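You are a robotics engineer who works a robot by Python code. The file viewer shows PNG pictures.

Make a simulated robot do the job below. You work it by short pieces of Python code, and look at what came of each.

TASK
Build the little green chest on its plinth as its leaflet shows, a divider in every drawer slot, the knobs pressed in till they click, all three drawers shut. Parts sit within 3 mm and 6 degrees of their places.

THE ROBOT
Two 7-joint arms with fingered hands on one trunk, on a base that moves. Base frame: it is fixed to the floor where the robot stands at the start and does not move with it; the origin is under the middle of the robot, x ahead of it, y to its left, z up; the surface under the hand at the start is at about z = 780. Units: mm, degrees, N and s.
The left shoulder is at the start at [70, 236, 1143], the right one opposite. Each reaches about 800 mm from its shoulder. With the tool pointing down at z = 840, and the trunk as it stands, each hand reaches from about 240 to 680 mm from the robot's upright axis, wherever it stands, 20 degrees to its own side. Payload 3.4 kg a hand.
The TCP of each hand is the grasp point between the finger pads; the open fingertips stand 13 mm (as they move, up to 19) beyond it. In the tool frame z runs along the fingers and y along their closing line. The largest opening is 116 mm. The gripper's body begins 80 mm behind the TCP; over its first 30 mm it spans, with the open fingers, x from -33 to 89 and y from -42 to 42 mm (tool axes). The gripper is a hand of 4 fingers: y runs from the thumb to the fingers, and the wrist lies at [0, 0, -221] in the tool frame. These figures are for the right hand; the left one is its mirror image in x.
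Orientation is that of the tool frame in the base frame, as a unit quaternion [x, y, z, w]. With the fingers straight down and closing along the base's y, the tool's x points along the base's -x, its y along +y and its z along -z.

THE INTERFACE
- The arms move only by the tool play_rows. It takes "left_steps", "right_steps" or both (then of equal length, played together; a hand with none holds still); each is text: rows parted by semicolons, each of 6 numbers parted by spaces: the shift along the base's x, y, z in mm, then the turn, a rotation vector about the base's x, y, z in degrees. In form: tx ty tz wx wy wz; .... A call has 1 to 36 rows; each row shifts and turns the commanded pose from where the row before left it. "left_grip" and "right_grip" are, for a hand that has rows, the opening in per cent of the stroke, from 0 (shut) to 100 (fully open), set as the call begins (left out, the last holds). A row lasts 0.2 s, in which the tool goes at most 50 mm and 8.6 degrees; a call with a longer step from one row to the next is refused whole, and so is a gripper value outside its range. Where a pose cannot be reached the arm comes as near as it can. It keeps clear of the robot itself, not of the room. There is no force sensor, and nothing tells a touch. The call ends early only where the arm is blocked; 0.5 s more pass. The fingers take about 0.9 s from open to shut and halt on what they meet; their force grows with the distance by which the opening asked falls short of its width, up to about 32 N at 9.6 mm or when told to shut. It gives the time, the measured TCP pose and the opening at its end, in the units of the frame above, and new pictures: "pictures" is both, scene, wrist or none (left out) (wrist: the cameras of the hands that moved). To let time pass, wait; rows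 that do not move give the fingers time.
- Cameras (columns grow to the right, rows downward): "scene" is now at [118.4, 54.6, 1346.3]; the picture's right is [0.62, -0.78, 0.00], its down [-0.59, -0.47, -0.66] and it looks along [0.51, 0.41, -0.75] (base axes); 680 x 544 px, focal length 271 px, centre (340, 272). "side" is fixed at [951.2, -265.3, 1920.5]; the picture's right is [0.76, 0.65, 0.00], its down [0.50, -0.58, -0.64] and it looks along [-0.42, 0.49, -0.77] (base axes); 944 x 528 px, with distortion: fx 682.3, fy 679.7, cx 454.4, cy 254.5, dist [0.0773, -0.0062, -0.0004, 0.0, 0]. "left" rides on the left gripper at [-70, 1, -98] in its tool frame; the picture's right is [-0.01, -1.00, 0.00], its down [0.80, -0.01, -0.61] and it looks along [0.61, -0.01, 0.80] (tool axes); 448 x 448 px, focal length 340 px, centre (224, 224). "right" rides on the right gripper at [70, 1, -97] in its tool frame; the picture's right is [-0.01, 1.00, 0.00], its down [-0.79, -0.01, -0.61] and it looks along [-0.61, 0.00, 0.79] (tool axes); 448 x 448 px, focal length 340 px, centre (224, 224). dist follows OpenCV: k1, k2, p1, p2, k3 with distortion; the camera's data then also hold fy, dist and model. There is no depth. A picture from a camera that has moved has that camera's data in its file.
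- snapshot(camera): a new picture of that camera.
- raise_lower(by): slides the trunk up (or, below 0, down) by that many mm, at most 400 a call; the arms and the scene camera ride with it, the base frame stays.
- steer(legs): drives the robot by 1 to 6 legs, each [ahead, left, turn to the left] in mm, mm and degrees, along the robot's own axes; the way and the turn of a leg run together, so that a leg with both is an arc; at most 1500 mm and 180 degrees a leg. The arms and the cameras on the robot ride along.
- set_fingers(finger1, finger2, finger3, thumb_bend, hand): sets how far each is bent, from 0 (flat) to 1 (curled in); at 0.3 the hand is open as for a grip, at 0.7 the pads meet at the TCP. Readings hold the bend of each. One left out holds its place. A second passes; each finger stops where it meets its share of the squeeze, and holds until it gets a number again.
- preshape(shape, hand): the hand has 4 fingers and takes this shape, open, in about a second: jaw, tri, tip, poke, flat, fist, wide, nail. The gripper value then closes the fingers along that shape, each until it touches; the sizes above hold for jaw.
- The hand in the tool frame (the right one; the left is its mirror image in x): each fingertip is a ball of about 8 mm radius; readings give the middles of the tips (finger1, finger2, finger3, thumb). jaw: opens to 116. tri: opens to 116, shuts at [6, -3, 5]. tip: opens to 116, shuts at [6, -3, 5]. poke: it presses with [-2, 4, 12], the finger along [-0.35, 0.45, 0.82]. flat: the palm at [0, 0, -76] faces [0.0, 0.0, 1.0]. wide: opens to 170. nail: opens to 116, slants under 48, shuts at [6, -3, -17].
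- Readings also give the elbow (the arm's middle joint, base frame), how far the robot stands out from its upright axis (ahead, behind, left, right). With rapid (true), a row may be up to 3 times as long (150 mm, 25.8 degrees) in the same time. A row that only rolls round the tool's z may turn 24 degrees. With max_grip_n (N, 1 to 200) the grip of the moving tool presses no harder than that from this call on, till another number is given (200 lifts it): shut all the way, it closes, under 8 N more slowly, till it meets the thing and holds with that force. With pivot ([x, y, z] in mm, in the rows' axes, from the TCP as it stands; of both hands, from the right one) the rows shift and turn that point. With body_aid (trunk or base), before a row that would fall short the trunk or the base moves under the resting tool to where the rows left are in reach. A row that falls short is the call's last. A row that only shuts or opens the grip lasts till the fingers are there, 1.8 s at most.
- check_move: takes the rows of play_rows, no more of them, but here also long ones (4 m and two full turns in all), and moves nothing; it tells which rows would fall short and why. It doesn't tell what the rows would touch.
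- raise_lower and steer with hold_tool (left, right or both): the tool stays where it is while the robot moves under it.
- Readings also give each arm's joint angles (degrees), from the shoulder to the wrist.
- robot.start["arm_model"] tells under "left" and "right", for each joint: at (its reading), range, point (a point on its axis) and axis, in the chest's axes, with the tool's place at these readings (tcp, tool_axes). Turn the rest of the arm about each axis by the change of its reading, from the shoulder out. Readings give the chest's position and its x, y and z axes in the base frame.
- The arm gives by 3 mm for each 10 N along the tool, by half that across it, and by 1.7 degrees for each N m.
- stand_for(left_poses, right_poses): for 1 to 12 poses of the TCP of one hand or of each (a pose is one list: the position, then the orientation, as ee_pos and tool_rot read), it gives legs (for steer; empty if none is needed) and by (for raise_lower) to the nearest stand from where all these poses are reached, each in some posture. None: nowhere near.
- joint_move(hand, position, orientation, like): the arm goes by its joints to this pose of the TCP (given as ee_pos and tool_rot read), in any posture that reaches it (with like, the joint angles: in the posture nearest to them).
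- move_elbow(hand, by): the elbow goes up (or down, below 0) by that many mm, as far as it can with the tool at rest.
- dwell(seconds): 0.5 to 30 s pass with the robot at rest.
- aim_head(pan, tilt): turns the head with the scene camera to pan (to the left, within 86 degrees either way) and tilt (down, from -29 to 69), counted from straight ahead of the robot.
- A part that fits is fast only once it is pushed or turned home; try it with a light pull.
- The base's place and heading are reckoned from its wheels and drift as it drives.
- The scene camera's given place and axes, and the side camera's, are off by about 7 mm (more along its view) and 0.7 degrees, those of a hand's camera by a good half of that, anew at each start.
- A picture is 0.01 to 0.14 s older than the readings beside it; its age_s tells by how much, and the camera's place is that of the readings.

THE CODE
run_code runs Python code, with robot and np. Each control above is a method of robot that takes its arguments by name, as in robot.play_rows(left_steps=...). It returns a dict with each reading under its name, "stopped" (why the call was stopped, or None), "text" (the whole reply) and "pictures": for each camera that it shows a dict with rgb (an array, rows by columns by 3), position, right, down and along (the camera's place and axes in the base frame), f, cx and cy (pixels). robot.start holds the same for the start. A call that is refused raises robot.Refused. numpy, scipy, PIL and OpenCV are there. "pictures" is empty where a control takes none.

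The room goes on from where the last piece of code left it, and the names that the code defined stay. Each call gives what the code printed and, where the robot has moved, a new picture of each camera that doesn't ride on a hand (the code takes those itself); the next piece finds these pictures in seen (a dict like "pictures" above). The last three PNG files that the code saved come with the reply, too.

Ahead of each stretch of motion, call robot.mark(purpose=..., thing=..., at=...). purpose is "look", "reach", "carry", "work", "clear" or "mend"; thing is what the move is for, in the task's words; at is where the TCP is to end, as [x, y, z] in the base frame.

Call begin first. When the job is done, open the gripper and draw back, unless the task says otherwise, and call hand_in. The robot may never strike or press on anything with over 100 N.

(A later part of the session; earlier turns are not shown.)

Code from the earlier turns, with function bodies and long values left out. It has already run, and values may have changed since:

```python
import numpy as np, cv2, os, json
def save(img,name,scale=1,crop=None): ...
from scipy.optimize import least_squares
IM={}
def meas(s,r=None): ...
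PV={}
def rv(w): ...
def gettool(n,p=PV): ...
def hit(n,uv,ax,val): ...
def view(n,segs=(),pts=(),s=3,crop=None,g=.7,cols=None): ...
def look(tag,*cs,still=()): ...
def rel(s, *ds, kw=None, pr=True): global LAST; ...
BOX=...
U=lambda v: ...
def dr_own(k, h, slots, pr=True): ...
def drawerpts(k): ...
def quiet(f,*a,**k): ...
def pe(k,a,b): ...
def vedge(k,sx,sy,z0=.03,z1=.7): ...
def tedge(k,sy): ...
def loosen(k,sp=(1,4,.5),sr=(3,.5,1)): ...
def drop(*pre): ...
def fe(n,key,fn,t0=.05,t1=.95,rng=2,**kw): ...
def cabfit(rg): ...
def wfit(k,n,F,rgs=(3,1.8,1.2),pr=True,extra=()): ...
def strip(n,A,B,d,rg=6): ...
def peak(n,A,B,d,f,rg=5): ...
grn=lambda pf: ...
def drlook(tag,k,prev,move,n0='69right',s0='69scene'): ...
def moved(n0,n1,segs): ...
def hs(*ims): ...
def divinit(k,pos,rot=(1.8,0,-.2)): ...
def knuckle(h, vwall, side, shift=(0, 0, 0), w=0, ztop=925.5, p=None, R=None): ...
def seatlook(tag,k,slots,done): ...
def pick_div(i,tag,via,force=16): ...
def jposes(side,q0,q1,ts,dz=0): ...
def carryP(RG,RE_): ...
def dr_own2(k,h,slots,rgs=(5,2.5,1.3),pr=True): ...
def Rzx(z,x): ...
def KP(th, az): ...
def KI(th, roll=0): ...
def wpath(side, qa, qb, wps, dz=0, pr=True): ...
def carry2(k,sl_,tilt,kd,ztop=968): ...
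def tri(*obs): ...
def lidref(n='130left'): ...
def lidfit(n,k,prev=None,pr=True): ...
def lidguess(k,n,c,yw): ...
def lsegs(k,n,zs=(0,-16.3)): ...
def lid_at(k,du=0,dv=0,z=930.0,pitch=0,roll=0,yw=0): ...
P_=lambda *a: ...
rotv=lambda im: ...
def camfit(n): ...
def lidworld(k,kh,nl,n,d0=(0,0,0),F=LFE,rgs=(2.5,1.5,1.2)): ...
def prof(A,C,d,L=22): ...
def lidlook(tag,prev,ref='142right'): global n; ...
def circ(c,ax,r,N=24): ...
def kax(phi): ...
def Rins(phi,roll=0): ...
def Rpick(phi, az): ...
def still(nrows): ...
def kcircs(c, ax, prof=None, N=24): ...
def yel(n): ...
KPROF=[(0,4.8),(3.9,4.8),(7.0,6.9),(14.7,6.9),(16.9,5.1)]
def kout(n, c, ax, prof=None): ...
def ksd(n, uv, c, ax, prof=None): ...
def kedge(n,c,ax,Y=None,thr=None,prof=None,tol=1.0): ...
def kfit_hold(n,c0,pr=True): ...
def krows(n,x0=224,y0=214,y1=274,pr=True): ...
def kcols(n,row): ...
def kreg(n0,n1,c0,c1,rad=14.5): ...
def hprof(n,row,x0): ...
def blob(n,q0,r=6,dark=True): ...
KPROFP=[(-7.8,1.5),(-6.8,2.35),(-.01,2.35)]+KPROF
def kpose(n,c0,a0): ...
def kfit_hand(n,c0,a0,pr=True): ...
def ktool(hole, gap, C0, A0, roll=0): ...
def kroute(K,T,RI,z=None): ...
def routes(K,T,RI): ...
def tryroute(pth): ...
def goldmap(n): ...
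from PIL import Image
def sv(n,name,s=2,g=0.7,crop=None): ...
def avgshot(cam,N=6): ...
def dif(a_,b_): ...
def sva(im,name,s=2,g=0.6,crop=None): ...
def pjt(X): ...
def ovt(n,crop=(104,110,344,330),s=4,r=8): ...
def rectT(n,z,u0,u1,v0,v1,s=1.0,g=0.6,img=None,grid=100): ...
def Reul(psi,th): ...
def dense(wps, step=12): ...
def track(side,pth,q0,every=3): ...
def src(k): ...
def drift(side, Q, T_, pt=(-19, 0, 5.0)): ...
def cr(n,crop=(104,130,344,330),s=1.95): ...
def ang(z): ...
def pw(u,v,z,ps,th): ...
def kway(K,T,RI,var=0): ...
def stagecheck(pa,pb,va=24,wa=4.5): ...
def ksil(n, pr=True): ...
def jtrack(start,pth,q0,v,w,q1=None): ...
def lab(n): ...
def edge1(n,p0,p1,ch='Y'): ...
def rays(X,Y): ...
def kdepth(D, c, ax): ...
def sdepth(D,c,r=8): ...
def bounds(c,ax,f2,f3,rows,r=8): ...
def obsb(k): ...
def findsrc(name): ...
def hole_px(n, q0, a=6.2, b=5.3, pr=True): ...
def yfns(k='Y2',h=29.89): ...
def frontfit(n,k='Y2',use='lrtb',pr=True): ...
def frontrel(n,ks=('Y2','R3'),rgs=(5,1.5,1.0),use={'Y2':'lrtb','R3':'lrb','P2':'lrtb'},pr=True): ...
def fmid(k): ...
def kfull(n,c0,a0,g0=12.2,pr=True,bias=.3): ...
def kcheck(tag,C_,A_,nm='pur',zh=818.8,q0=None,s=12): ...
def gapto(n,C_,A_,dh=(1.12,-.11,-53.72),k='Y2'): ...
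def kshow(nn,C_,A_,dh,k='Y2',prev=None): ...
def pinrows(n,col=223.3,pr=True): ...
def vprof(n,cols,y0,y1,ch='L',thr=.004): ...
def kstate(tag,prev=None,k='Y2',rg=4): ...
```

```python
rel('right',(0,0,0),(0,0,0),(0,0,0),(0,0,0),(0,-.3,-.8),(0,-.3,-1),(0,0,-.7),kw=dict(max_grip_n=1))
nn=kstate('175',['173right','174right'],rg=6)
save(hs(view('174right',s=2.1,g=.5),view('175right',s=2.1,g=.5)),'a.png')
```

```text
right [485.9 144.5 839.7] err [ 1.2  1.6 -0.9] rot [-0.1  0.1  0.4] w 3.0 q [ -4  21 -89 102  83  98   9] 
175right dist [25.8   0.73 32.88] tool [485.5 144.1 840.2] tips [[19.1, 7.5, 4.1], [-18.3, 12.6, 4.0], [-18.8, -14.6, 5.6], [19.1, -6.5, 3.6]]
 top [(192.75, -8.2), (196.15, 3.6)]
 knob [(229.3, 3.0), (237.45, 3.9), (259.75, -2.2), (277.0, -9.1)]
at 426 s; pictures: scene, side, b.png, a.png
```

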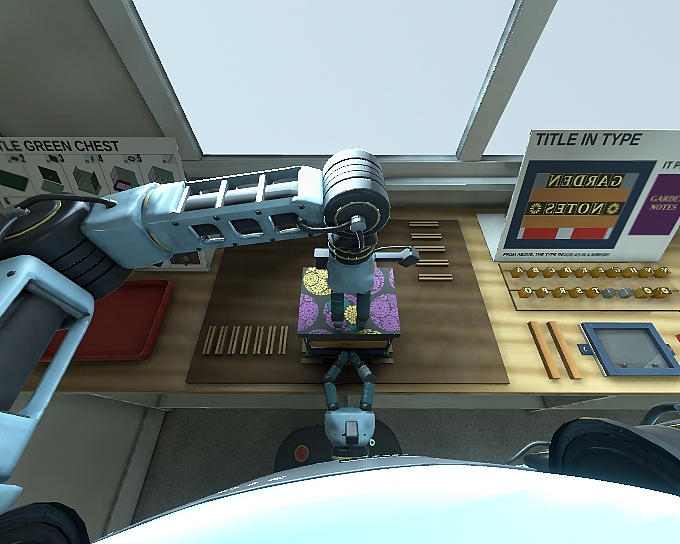

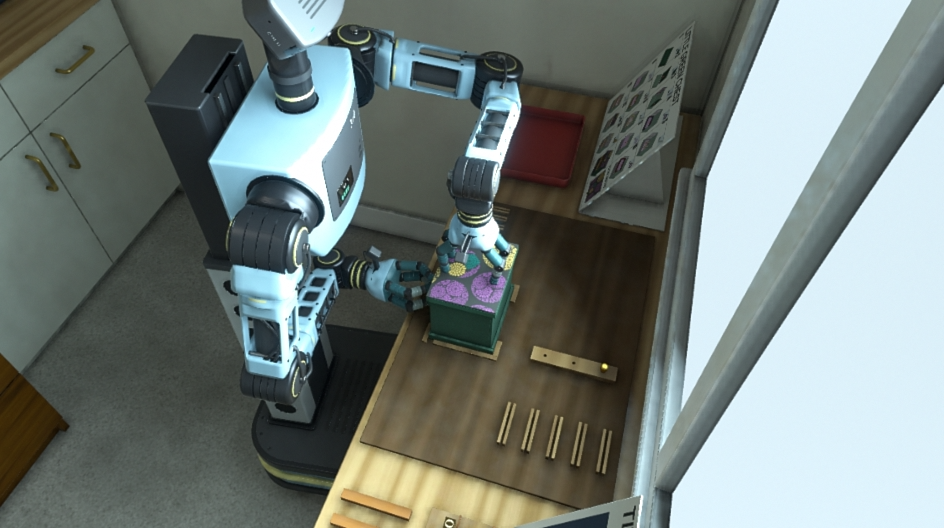

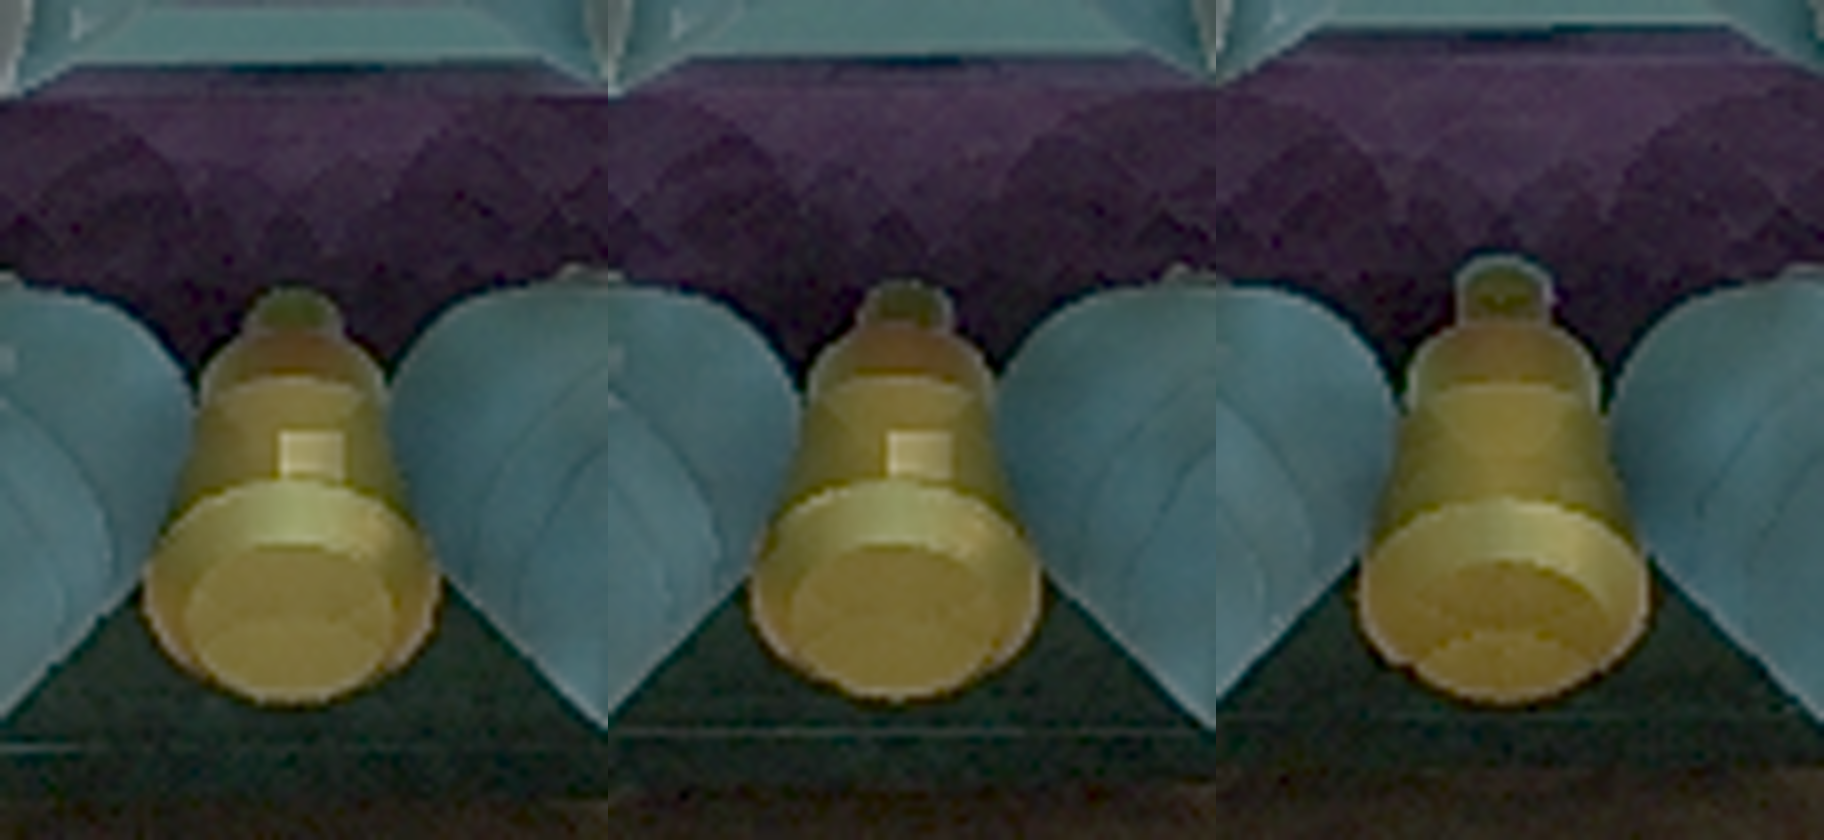

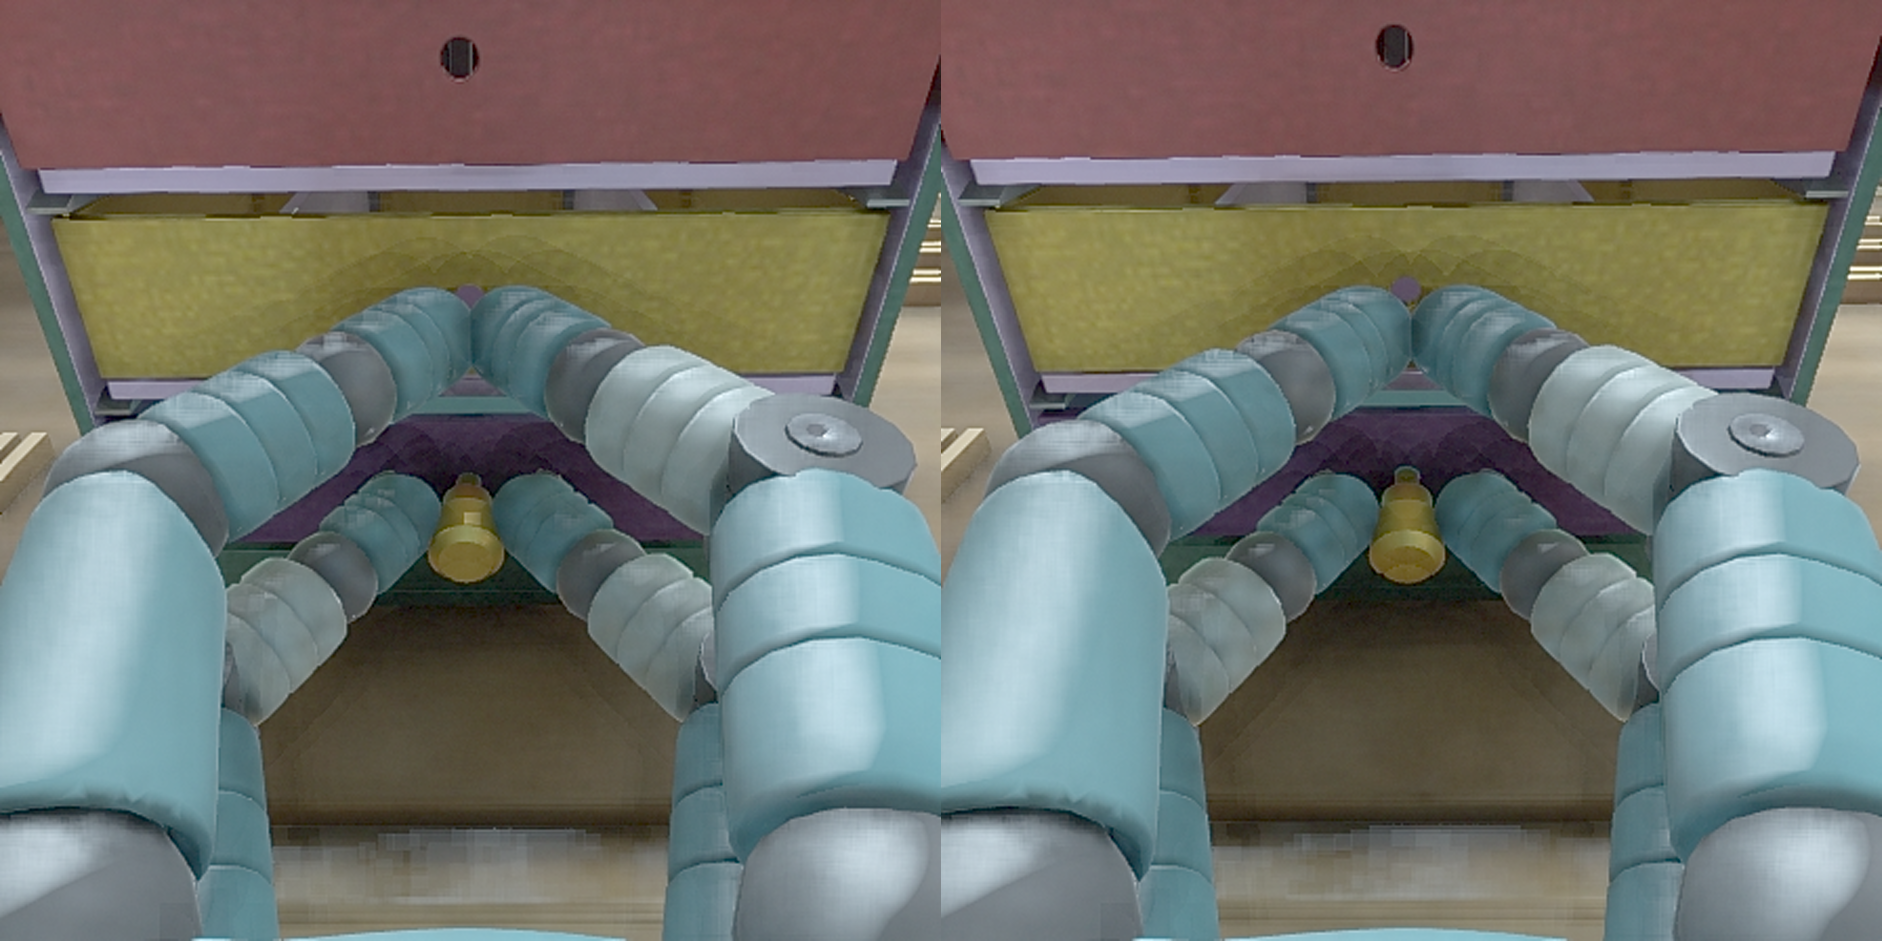

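```python
rel('right',(0,0,1.2),(0,0,1.3),(0,0,1.0))
nn=kstate('176',['175right'],rg=8)
rel('right',(0,0,0),(0,0,0),(0,0,0),kw=dict(max_grip_n=30))
nn=kstate('177',['175right','176right'],rg=4)
```

```text
right [485.1 144.  842.6] err [ 0.4  1.1 -1.5] rot [-0.1  0.   0.2] w 3.3 q [ -4  22 -89 103  82  97   8] 
176right dist [25.8   0.55 29.92] tool [485.1 143.5 842.9] tips [[19.1, 7.5, 4.1], [-18.3, 12.6, 4.0], [-18.8, -14.6, 5.6], [19.1, -6.5, 3.6]]
 top [(192.5, 1.7), (199.1, -8.8), (201.05, 2.5)]
 knob [(226.05, -2.1), (227.45, 8.5), (228.85, -4.9), (231.55, 4.3), (237.45, 5.3), (249.55, 5.0), (257.55, -3.2), (278.1, -11.0), (279.9, 2.8)]
right [485.  143.9 842.9] err [ 0.3  1.  -1.2] rot [-0.1  0.  -0.1] w 0.0 q [ -4  22 -89 103  82  97   8] 
177right dist [25.85  0.62 29.85] tool [485.  143.5 843.1] tips [[19.3, 6.9, 4.9], [-18.9, 5.3, 4.4], [-18.7, -8.1, 4.8], [18.9, -5.8, 4.8]]
 top [(192.5, 2.2), (199.55, -12.0), (201.55, 2.0), (203.6, 2.7), (208.3, -1.5)]
 knob [(227.9, 8.9), (257.2, -3.1), (260.4, 2.7), (262.25, -2.1)]
at 429 s; pictures: scene, side, b.png
```

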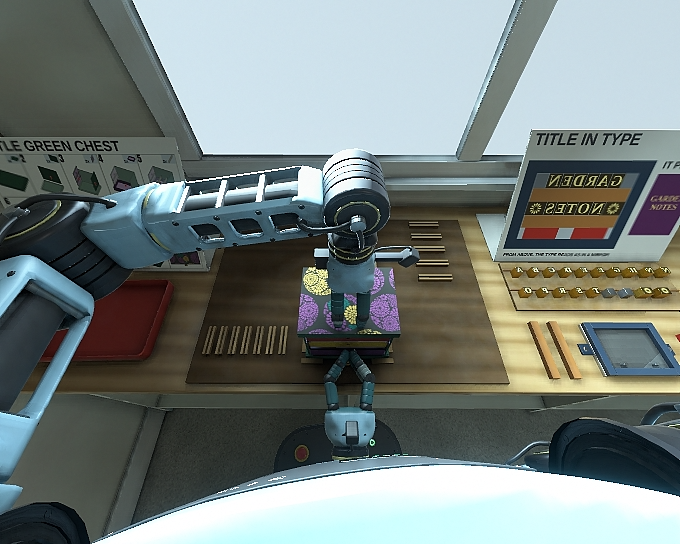

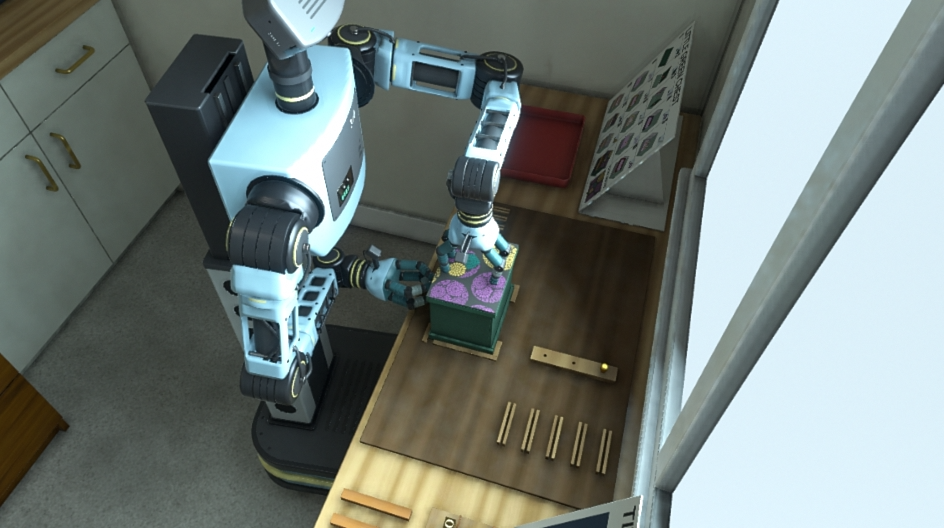

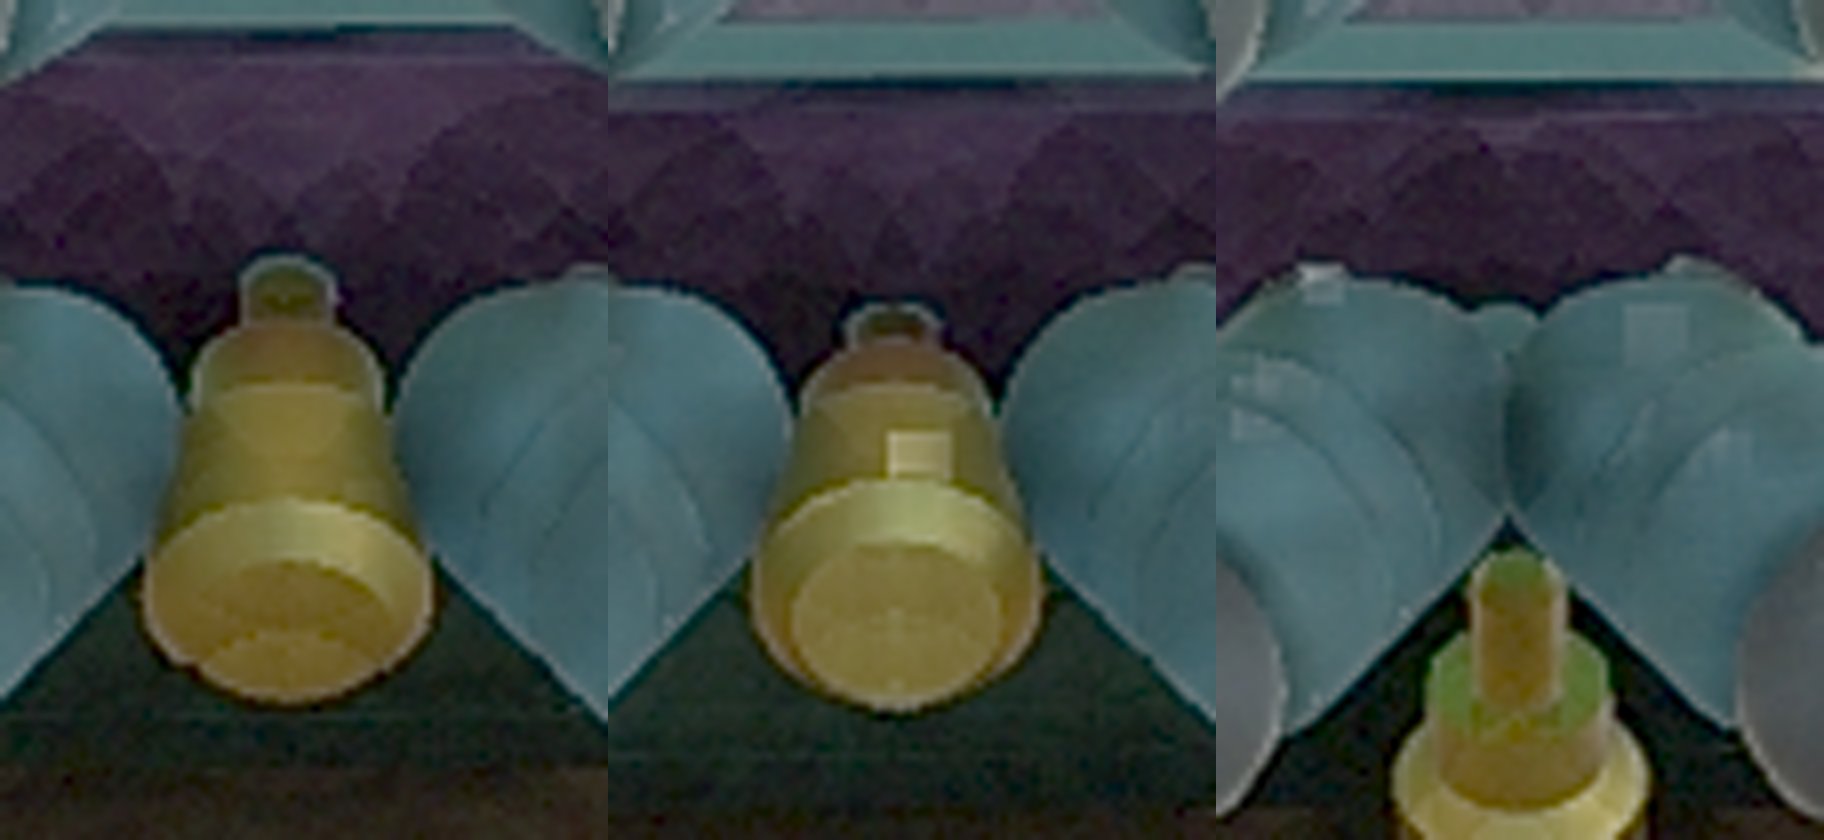

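```python
look('178','right','scene','side','left')
save(view('178right',s=4,g=.5),'a.png');save(view('178scene',s=5,crop=(240,290,480,470),g=.5),'b.png');save(hs(view('177right',s=9,crop=(180,240,270,345),g=.5),view('178right',s=9,crop=(180,240,270,345),g=.5)),'c.png')
```

```text
at 429 s; pictures: a.png, b.png, c.png
```

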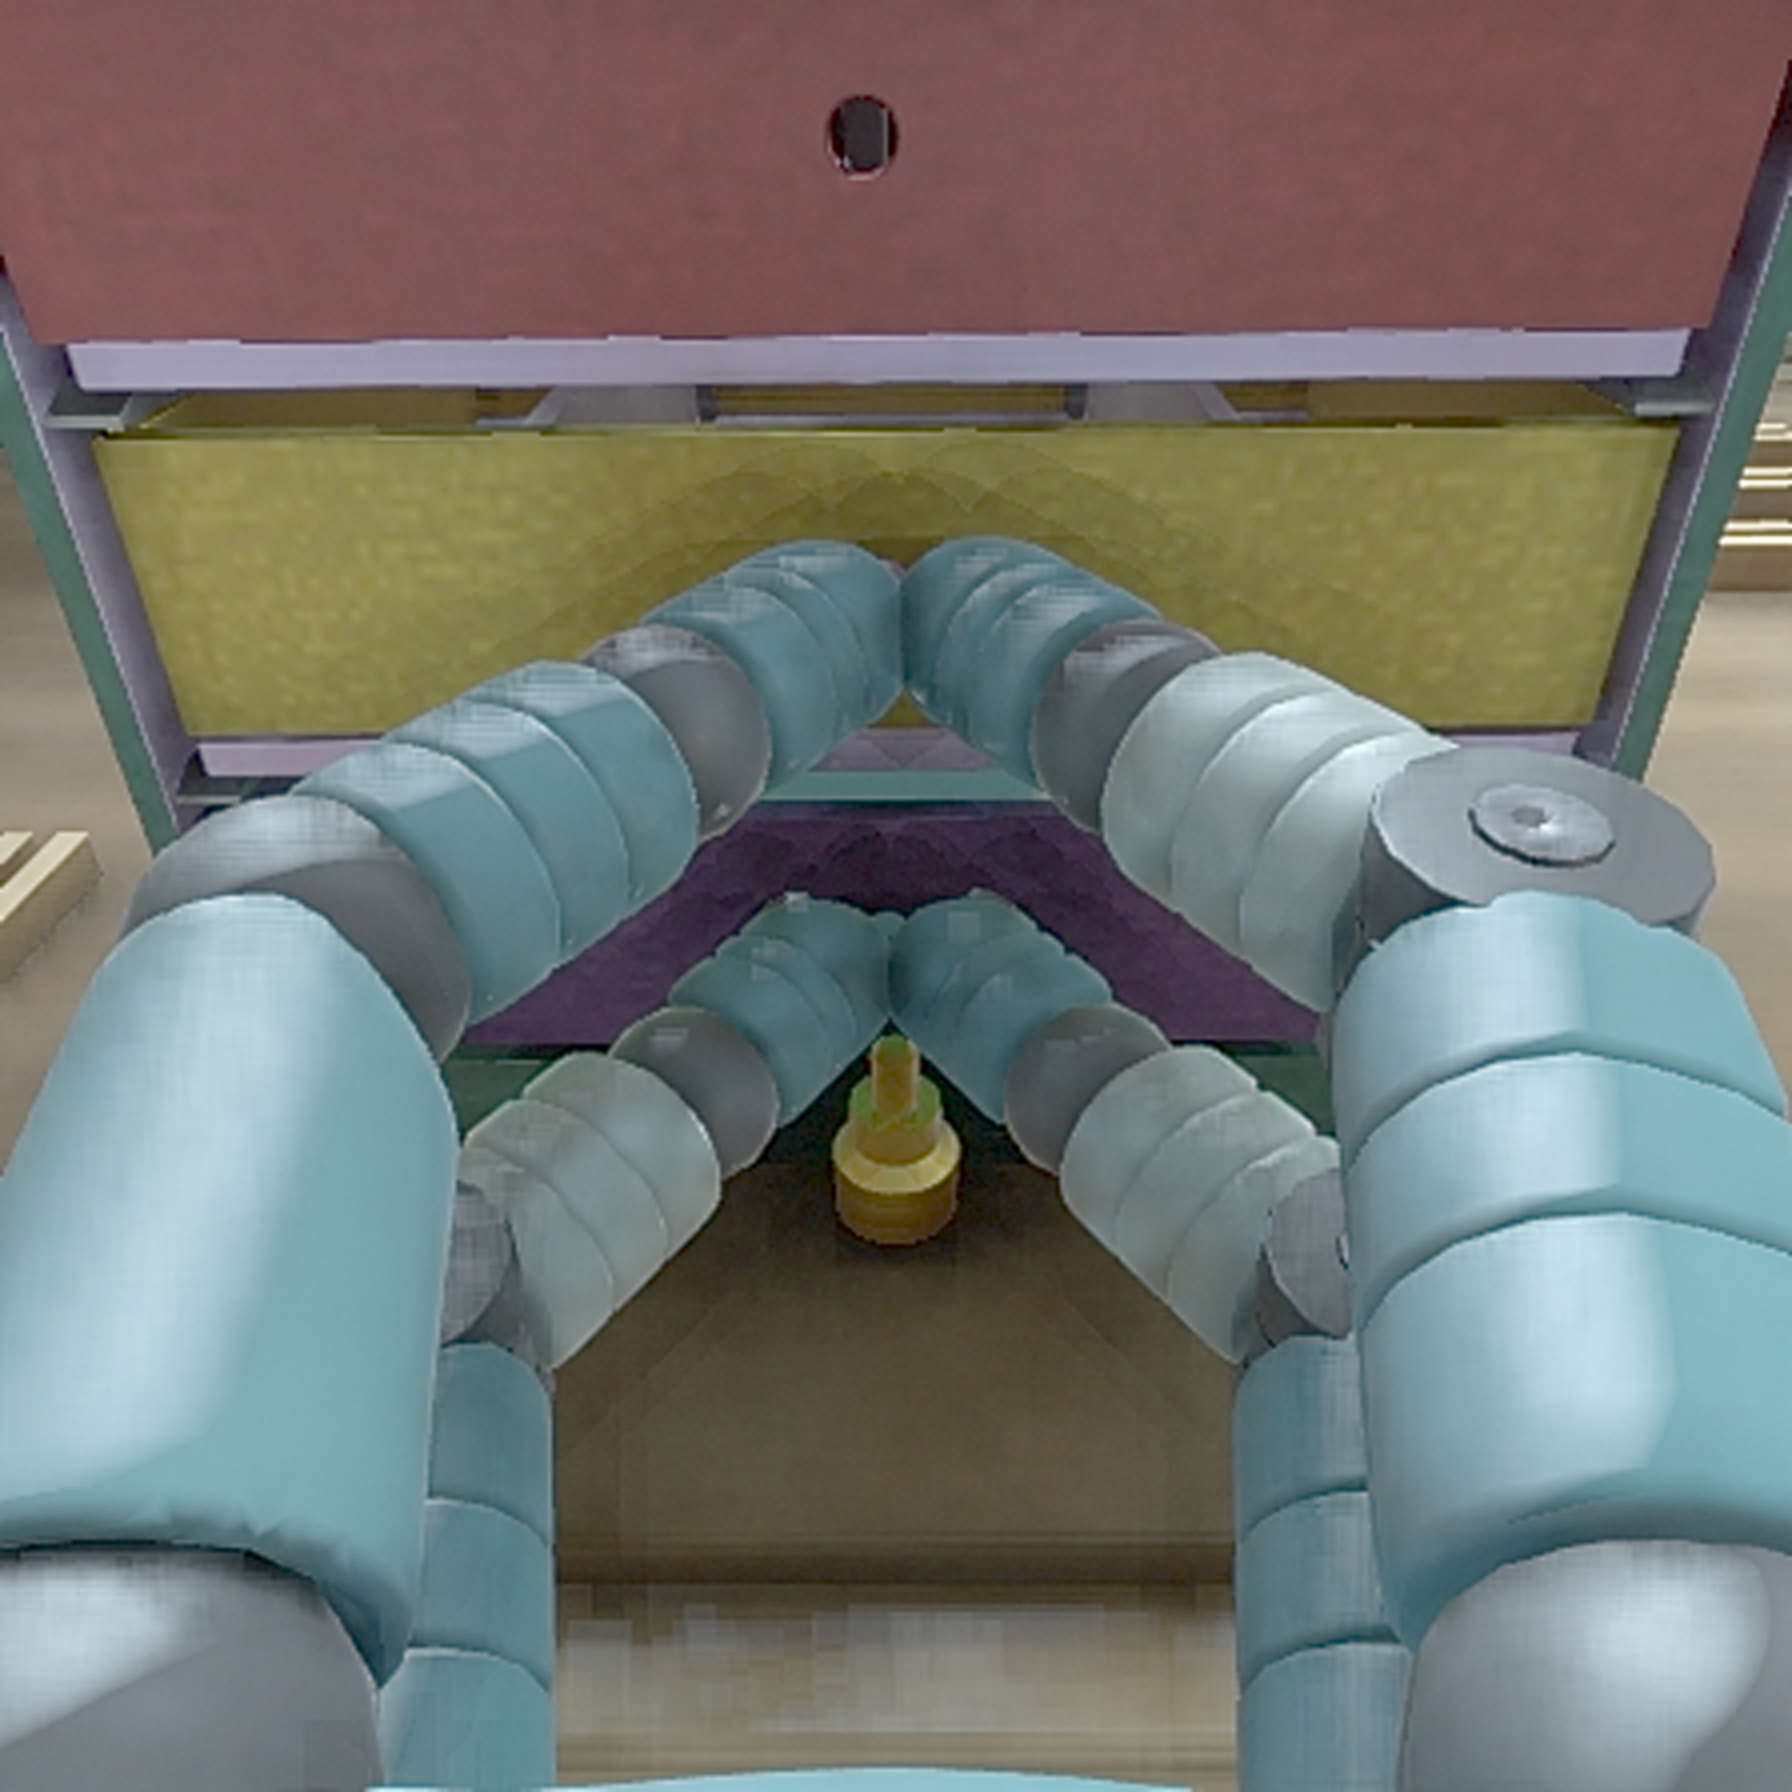

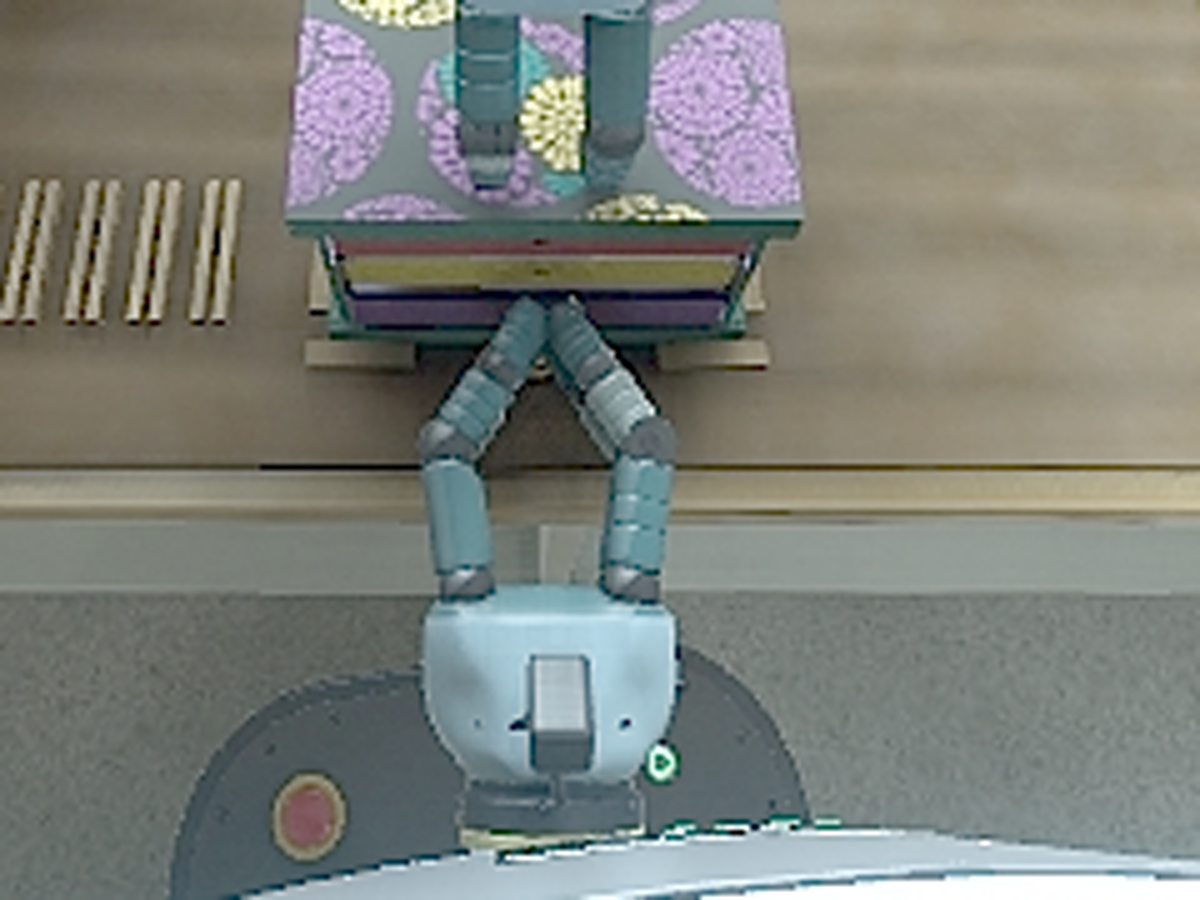

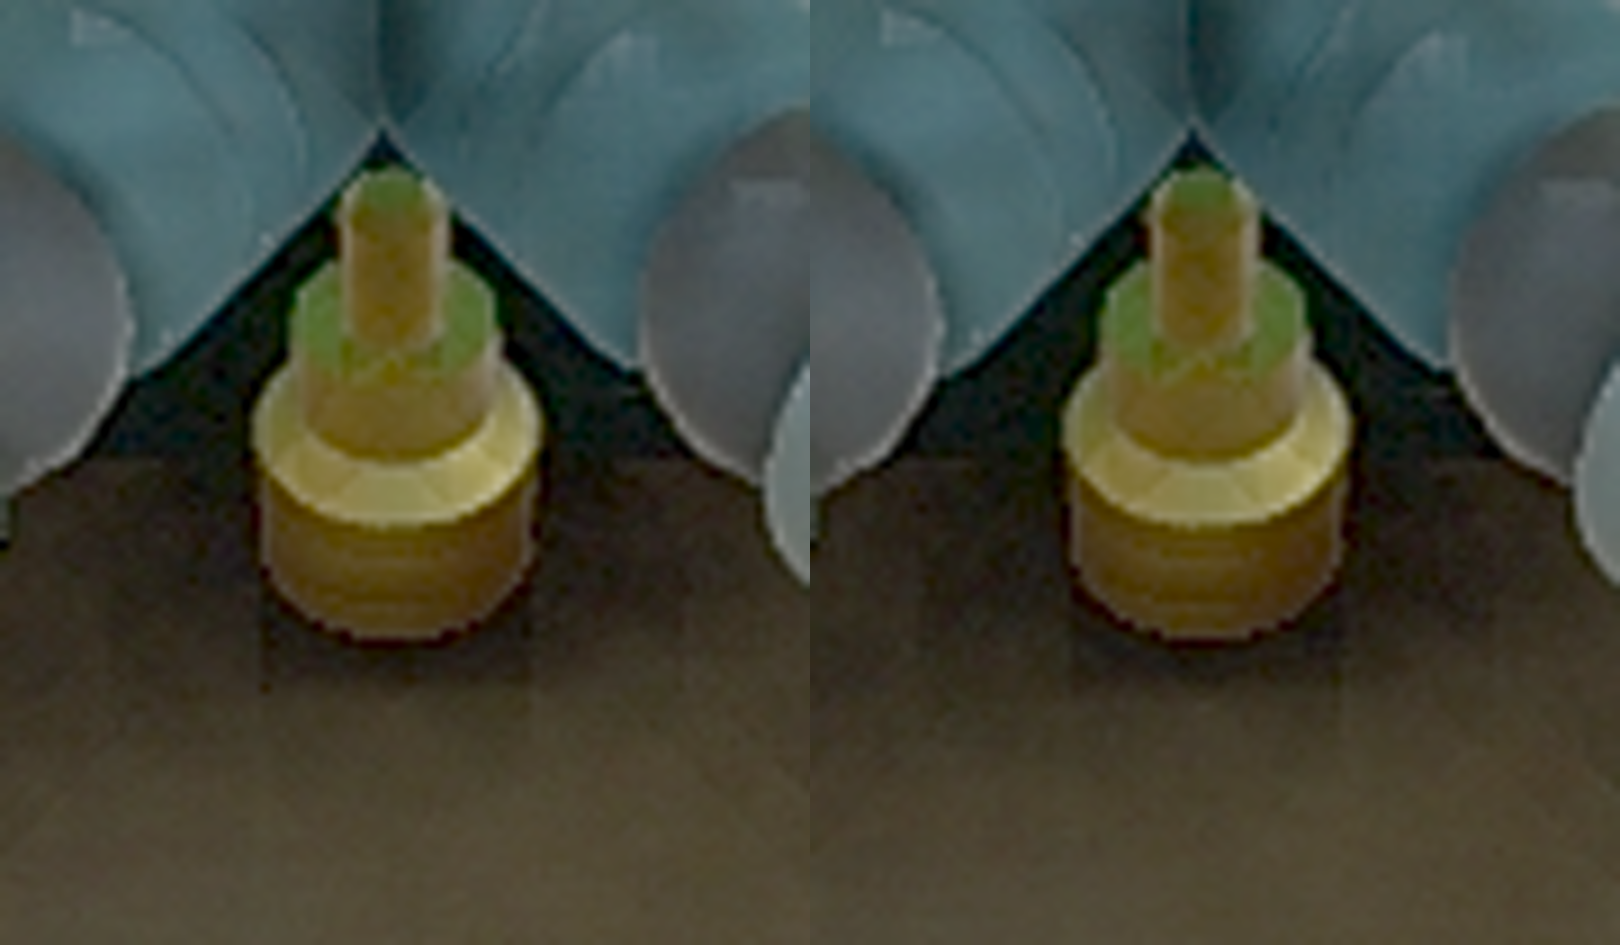

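```python
Ar=np.mean(avgshot('right',8),0)
x=(255*(np.clip(Ar[250:320,198:250],0,255)/255)**.55).astype(np.uint8)
Image.fromarray(x).resize((52*22,70*22),Image.LANCZOS).save('a.png')
nn='178right';IM[nn]['rgb']=np.clip(Ar,0,255).round().astype(np.uint8);IM[nn].pop('f32',None)
for r_ in range(259,280,1):
    Y=Ar[r_,212:236];v=(Y[:,0]-Y[:,2]);
    xs=np.arange(0,23,.02);vi=np.interp(xs,np.arange(24),v);t=(np.median(v[9:14])+min(v[:4].mean(),v[-4:].mean()))/2;m=xs[vi>t]
    print(r_,(212+m.min()).round(2),(212+m.max()).round(2),(m.max()-m.min()).round(2))
print(PV['mat.z'],PV['jig.z'],BOX['mat'])
```

```text
259 218.42 226.6 8.18
260 217.64 227.78 10.14
261 216.94 228.64 11.7
262 216.3 229.24 12.94
263 216.14 229.56 13.42
264 216.22 229.78 13.56
265 216.62 229.76 13.14
266 217.04 229.58 12.54
267 217.26 229.36 12.1
268 217.42 229.22 11.8
269 216.88 229.46 12.58
270 216.42 230.1 13.68
271 216.18 230.76 14.58
272 216.42 230.5 14.08
273 216.88 229.84 12.96
274 217.1 229.52 12.42
275 217.34 229.16 11.82
276 217.88 228.44 10.56
277 218.06 227.74 9.68
278 218.38 227.28 8.9
279 218.58 232.0 13.42
783.5908276094696 791.507803917583 (440, 900, -600, 800, 700, 787.5)
at 429 s; pictures: a.png
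```

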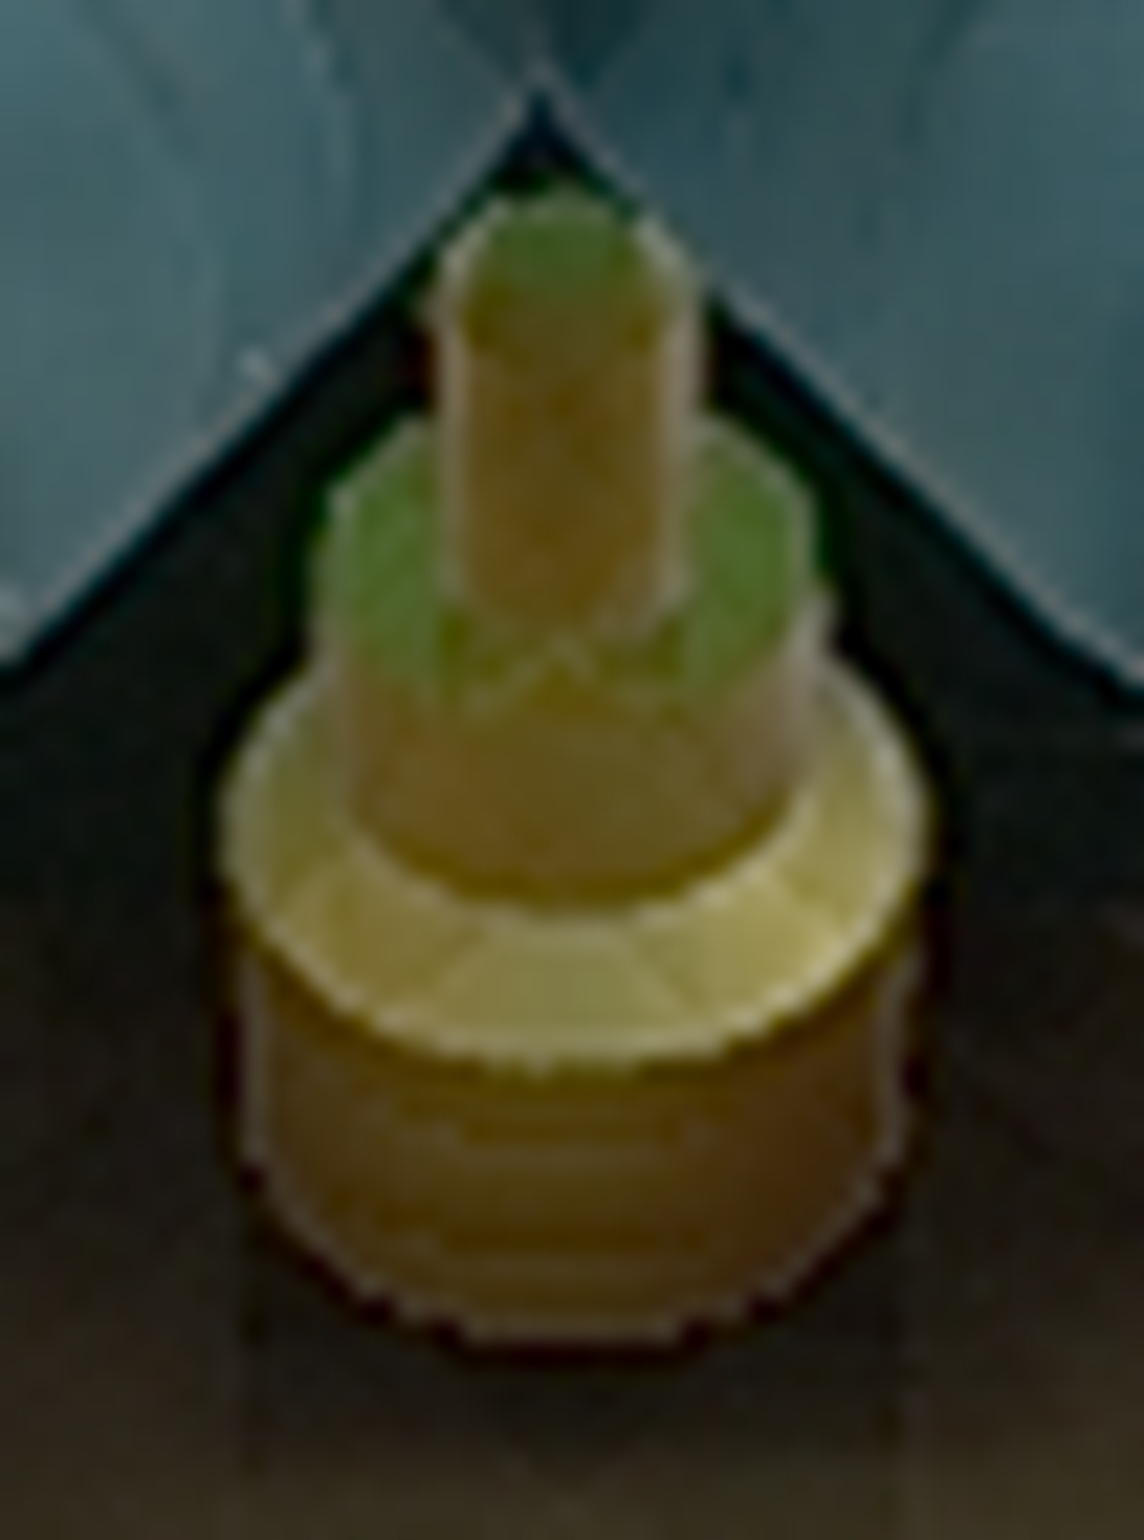

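```python
def ptsz(L,s=22,o=(198,250)): return np.array(L,float)/s-.5+o
feat={'headtop':ptsz([(222,815),(928,815),(575,1062),(330,1000),(820,985)]),'headbot':ptsz([(243,1130),(905,1130),(575,1345),(370,1295),(780,1290)]),'neckbot':ptsz([(575,912),(345,770),(812,770),(430,875),(730,875)]),
      'shoulder':ptsz([(312,560),(822,560),(400,428),(740,428),(570,735)]),'cham':ptsz([(436,310),(700,300),(568,400)]),'tip':ptsz([(487,245),(640,245),(563,188),(563,300)])}
def cdist(n,P,c,r):
    X=np.array([hit(n,q,'z',c[2]) for q in P]);return np.hypot(X[:,0]-c[0],X[:,1]-c[1])-r
def f(x):
    u,v,zb=x[:3];return np.r_[cdist(nn,feat['headbot'],(u,v,zb+2.2),6.9),cdist(nn,feat['headtop'],(u,v,zb+x[3]),6.9),cdist(nn,feat['neckbot'],(u,v,zb+x[4]),x[5]),cdist(nn,feat['shoulder'],(u,v,zb+x[6]),x[5]),cdist(nn,feat['cham'],(u,v,zb+x[7]),x[8]),cdist(nn,feat['tip'],(u,v,zb+x[9]),x[10])]
s=least_squares(f,[493,144,787,9.9,13,4.8,16.9,23.7,2.35,24.7,1.5]);print(s.x.round(2),s.fun.std().round(2))
for zb in (783.6,785.5,787.5):
    s2=least_squares(lambda y:f(np.r_[y[:2],zb,y[2:]]),np.r_[s.x[:2],s.x[3:]]);print(zb,s2.x.round(2),s2.fun.std().round(2))
# plinth foot line and mat edge
print(vprof(nn,np.arange(196,203),270,300,'RB',.002),vprof(nn,np.arange(200,250),370,410,'L',.008))
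print([hit(nn,[200,290.4],'u',u).round(1) for u in (502.9,503.6)],gettool(nn)[0])
```

```text
[487.57 143.55 797.53   9.48  11.     4.65  15.41  12.68   9.54  22.79   1.46] 0.52
783.6 [490.66 143.5   11.89  22.01   4.79  26.56  23.76   9.8   34.15   1.5 ] 2.23
785.5 [488.77 143.55  11.79  15.42   4.86  26.32  23.6    9.64  33.82   1.48] 2.38
787.5 [486.87 143.55  11.62  15.33   4.77  26.03  23.36   9.47  33.4    1.45] 2.34
[(276.65, 0.2), (278.75, 0.2), (290.85, 0.2)] [(382.1, -0.9), (383.5, 0.8), (385.2, -1.7), (388.3, -1.5), (394.1, -1.1), (395.7, 2.6), (400.5, 2.6), (402.45, 2.3), (404.6, 1.5)]
[array([502.9, 154.9, 789.2]), array([503.6, 155. , 788.5])] [485.03 143.48 843.09]
at 429 s; pictures: none, as the robot has not moved
```

```python
look('179','right','left','scene','side')
save(view('179right',s=3),'a.png');save(view('179scene',s=2),'b.png');save(view('179side',s=2),'c.png')
print(meas('right'),meas('left'))
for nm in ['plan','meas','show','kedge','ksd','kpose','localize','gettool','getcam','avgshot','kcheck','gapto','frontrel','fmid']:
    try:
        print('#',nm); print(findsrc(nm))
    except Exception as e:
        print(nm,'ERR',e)
print(KPROF,KPROFP)
```

```text
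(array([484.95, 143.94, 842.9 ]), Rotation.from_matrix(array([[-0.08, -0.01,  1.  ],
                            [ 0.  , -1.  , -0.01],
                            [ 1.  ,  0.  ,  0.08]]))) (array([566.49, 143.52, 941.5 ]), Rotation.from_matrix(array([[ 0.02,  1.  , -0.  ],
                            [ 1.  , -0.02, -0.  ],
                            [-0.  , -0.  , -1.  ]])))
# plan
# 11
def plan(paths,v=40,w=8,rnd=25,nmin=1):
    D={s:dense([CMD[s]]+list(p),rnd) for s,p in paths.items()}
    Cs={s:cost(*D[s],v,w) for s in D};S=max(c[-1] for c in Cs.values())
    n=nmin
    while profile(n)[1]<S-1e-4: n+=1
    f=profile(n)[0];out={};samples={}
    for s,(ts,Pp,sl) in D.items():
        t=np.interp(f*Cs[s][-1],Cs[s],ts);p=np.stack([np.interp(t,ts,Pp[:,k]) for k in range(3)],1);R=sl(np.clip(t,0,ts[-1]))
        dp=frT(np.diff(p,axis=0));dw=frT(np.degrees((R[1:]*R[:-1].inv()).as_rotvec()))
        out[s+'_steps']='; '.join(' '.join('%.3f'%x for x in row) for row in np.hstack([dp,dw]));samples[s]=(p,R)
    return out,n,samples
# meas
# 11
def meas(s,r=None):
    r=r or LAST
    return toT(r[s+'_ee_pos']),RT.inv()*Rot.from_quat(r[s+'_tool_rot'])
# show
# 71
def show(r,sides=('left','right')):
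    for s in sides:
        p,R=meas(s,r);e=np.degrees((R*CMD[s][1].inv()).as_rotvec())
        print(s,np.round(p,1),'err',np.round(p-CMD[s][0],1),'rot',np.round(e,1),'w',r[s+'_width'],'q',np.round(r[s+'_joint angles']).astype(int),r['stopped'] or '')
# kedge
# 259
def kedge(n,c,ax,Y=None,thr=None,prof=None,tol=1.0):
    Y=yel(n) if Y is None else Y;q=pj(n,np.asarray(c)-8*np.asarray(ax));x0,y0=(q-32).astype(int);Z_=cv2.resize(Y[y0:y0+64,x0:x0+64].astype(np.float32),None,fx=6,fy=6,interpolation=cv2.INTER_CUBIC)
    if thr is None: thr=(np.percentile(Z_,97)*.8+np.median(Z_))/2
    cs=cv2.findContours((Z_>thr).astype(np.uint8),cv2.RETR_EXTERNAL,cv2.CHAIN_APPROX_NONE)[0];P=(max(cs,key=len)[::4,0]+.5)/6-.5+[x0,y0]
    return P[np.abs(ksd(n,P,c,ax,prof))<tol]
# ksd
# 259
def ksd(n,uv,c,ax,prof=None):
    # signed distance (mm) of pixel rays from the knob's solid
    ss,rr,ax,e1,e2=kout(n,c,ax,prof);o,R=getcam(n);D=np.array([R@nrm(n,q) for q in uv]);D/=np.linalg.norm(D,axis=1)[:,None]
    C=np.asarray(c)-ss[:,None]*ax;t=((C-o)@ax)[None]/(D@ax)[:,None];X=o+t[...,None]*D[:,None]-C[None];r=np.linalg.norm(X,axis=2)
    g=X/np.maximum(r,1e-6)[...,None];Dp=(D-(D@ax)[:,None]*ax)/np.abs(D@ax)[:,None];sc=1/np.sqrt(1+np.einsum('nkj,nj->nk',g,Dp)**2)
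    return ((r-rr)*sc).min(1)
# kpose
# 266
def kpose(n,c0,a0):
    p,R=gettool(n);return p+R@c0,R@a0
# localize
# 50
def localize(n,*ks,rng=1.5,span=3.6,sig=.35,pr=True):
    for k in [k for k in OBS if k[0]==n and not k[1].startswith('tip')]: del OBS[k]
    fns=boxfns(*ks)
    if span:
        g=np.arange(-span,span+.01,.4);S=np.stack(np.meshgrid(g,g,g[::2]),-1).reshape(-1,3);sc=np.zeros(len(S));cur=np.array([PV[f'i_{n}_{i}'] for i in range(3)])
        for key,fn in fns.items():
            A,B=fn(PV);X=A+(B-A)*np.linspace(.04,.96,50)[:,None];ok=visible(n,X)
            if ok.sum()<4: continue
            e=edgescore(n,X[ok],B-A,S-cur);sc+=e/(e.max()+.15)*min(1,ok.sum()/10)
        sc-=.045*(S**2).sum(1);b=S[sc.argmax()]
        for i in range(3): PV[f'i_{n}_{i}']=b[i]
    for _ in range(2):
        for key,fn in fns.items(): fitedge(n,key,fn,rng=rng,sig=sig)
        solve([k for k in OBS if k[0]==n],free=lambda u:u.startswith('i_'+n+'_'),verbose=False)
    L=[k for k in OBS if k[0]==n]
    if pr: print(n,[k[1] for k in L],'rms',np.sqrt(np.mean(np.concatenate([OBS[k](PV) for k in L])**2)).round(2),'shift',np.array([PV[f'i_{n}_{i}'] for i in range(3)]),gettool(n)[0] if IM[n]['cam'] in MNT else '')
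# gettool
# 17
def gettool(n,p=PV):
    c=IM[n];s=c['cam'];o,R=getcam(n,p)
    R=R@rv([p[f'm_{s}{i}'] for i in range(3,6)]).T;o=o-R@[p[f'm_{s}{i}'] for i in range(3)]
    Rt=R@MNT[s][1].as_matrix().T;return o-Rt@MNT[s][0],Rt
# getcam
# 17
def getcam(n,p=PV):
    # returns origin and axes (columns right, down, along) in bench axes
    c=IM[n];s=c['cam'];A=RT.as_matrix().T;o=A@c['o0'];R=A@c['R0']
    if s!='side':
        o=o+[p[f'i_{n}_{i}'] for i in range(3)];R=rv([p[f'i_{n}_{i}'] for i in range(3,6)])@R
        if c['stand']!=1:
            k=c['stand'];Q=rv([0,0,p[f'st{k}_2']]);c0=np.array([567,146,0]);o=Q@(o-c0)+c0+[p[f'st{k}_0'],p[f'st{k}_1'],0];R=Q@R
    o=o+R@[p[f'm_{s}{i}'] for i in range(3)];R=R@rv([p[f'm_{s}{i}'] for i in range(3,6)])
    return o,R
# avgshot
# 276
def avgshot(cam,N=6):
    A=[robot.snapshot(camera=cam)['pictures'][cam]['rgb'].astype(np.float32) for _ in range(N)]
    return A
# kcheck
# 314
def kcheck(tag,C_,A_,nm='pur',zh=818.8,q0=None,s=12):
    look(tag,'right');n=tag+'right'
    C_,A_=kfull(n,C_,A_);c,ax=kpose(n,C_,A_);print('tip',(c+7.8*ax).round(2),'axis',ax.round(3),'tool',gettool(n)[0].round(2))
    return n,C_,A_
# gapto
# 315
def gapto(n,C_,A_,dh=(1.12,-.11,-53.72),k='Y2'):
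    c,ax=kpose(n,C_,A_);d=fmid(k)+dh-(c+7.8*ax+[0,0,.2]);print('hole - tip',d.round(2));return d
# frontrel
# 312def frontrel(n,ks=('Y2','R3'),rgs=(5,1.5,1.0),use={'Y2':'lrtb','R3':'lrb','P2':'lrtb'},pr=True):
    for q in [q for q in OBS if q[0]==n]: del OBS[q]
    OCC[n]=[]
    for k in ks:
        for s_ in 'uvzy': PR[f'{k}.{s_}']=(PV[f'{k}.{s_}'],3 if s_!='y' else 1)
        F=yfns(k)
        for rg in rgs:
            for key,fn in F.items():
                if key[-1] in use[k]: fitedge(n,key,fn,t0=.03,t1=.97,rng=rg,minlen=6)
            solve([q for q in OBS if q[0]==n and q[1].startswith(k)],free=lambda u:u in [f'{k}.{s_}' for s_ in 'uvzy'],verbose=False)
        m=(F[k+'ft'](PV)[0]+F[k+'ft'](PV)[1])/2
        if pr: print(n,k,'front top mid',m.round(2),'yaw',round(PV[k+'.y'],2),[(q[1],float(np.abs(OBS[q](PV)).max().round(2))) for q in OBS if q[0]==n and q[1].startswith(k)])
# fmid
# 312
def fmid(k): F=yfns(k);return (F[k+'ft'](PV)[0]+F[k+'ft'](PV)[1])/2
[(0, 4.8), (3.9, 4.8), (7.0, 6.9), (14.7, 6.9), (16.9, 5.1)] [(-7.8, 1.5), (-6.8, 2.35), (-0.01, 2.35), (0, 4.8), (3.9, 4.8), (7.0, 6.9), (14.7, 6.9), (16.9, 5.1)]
at 429 s; pictures: a.png, b.png, c.png
```

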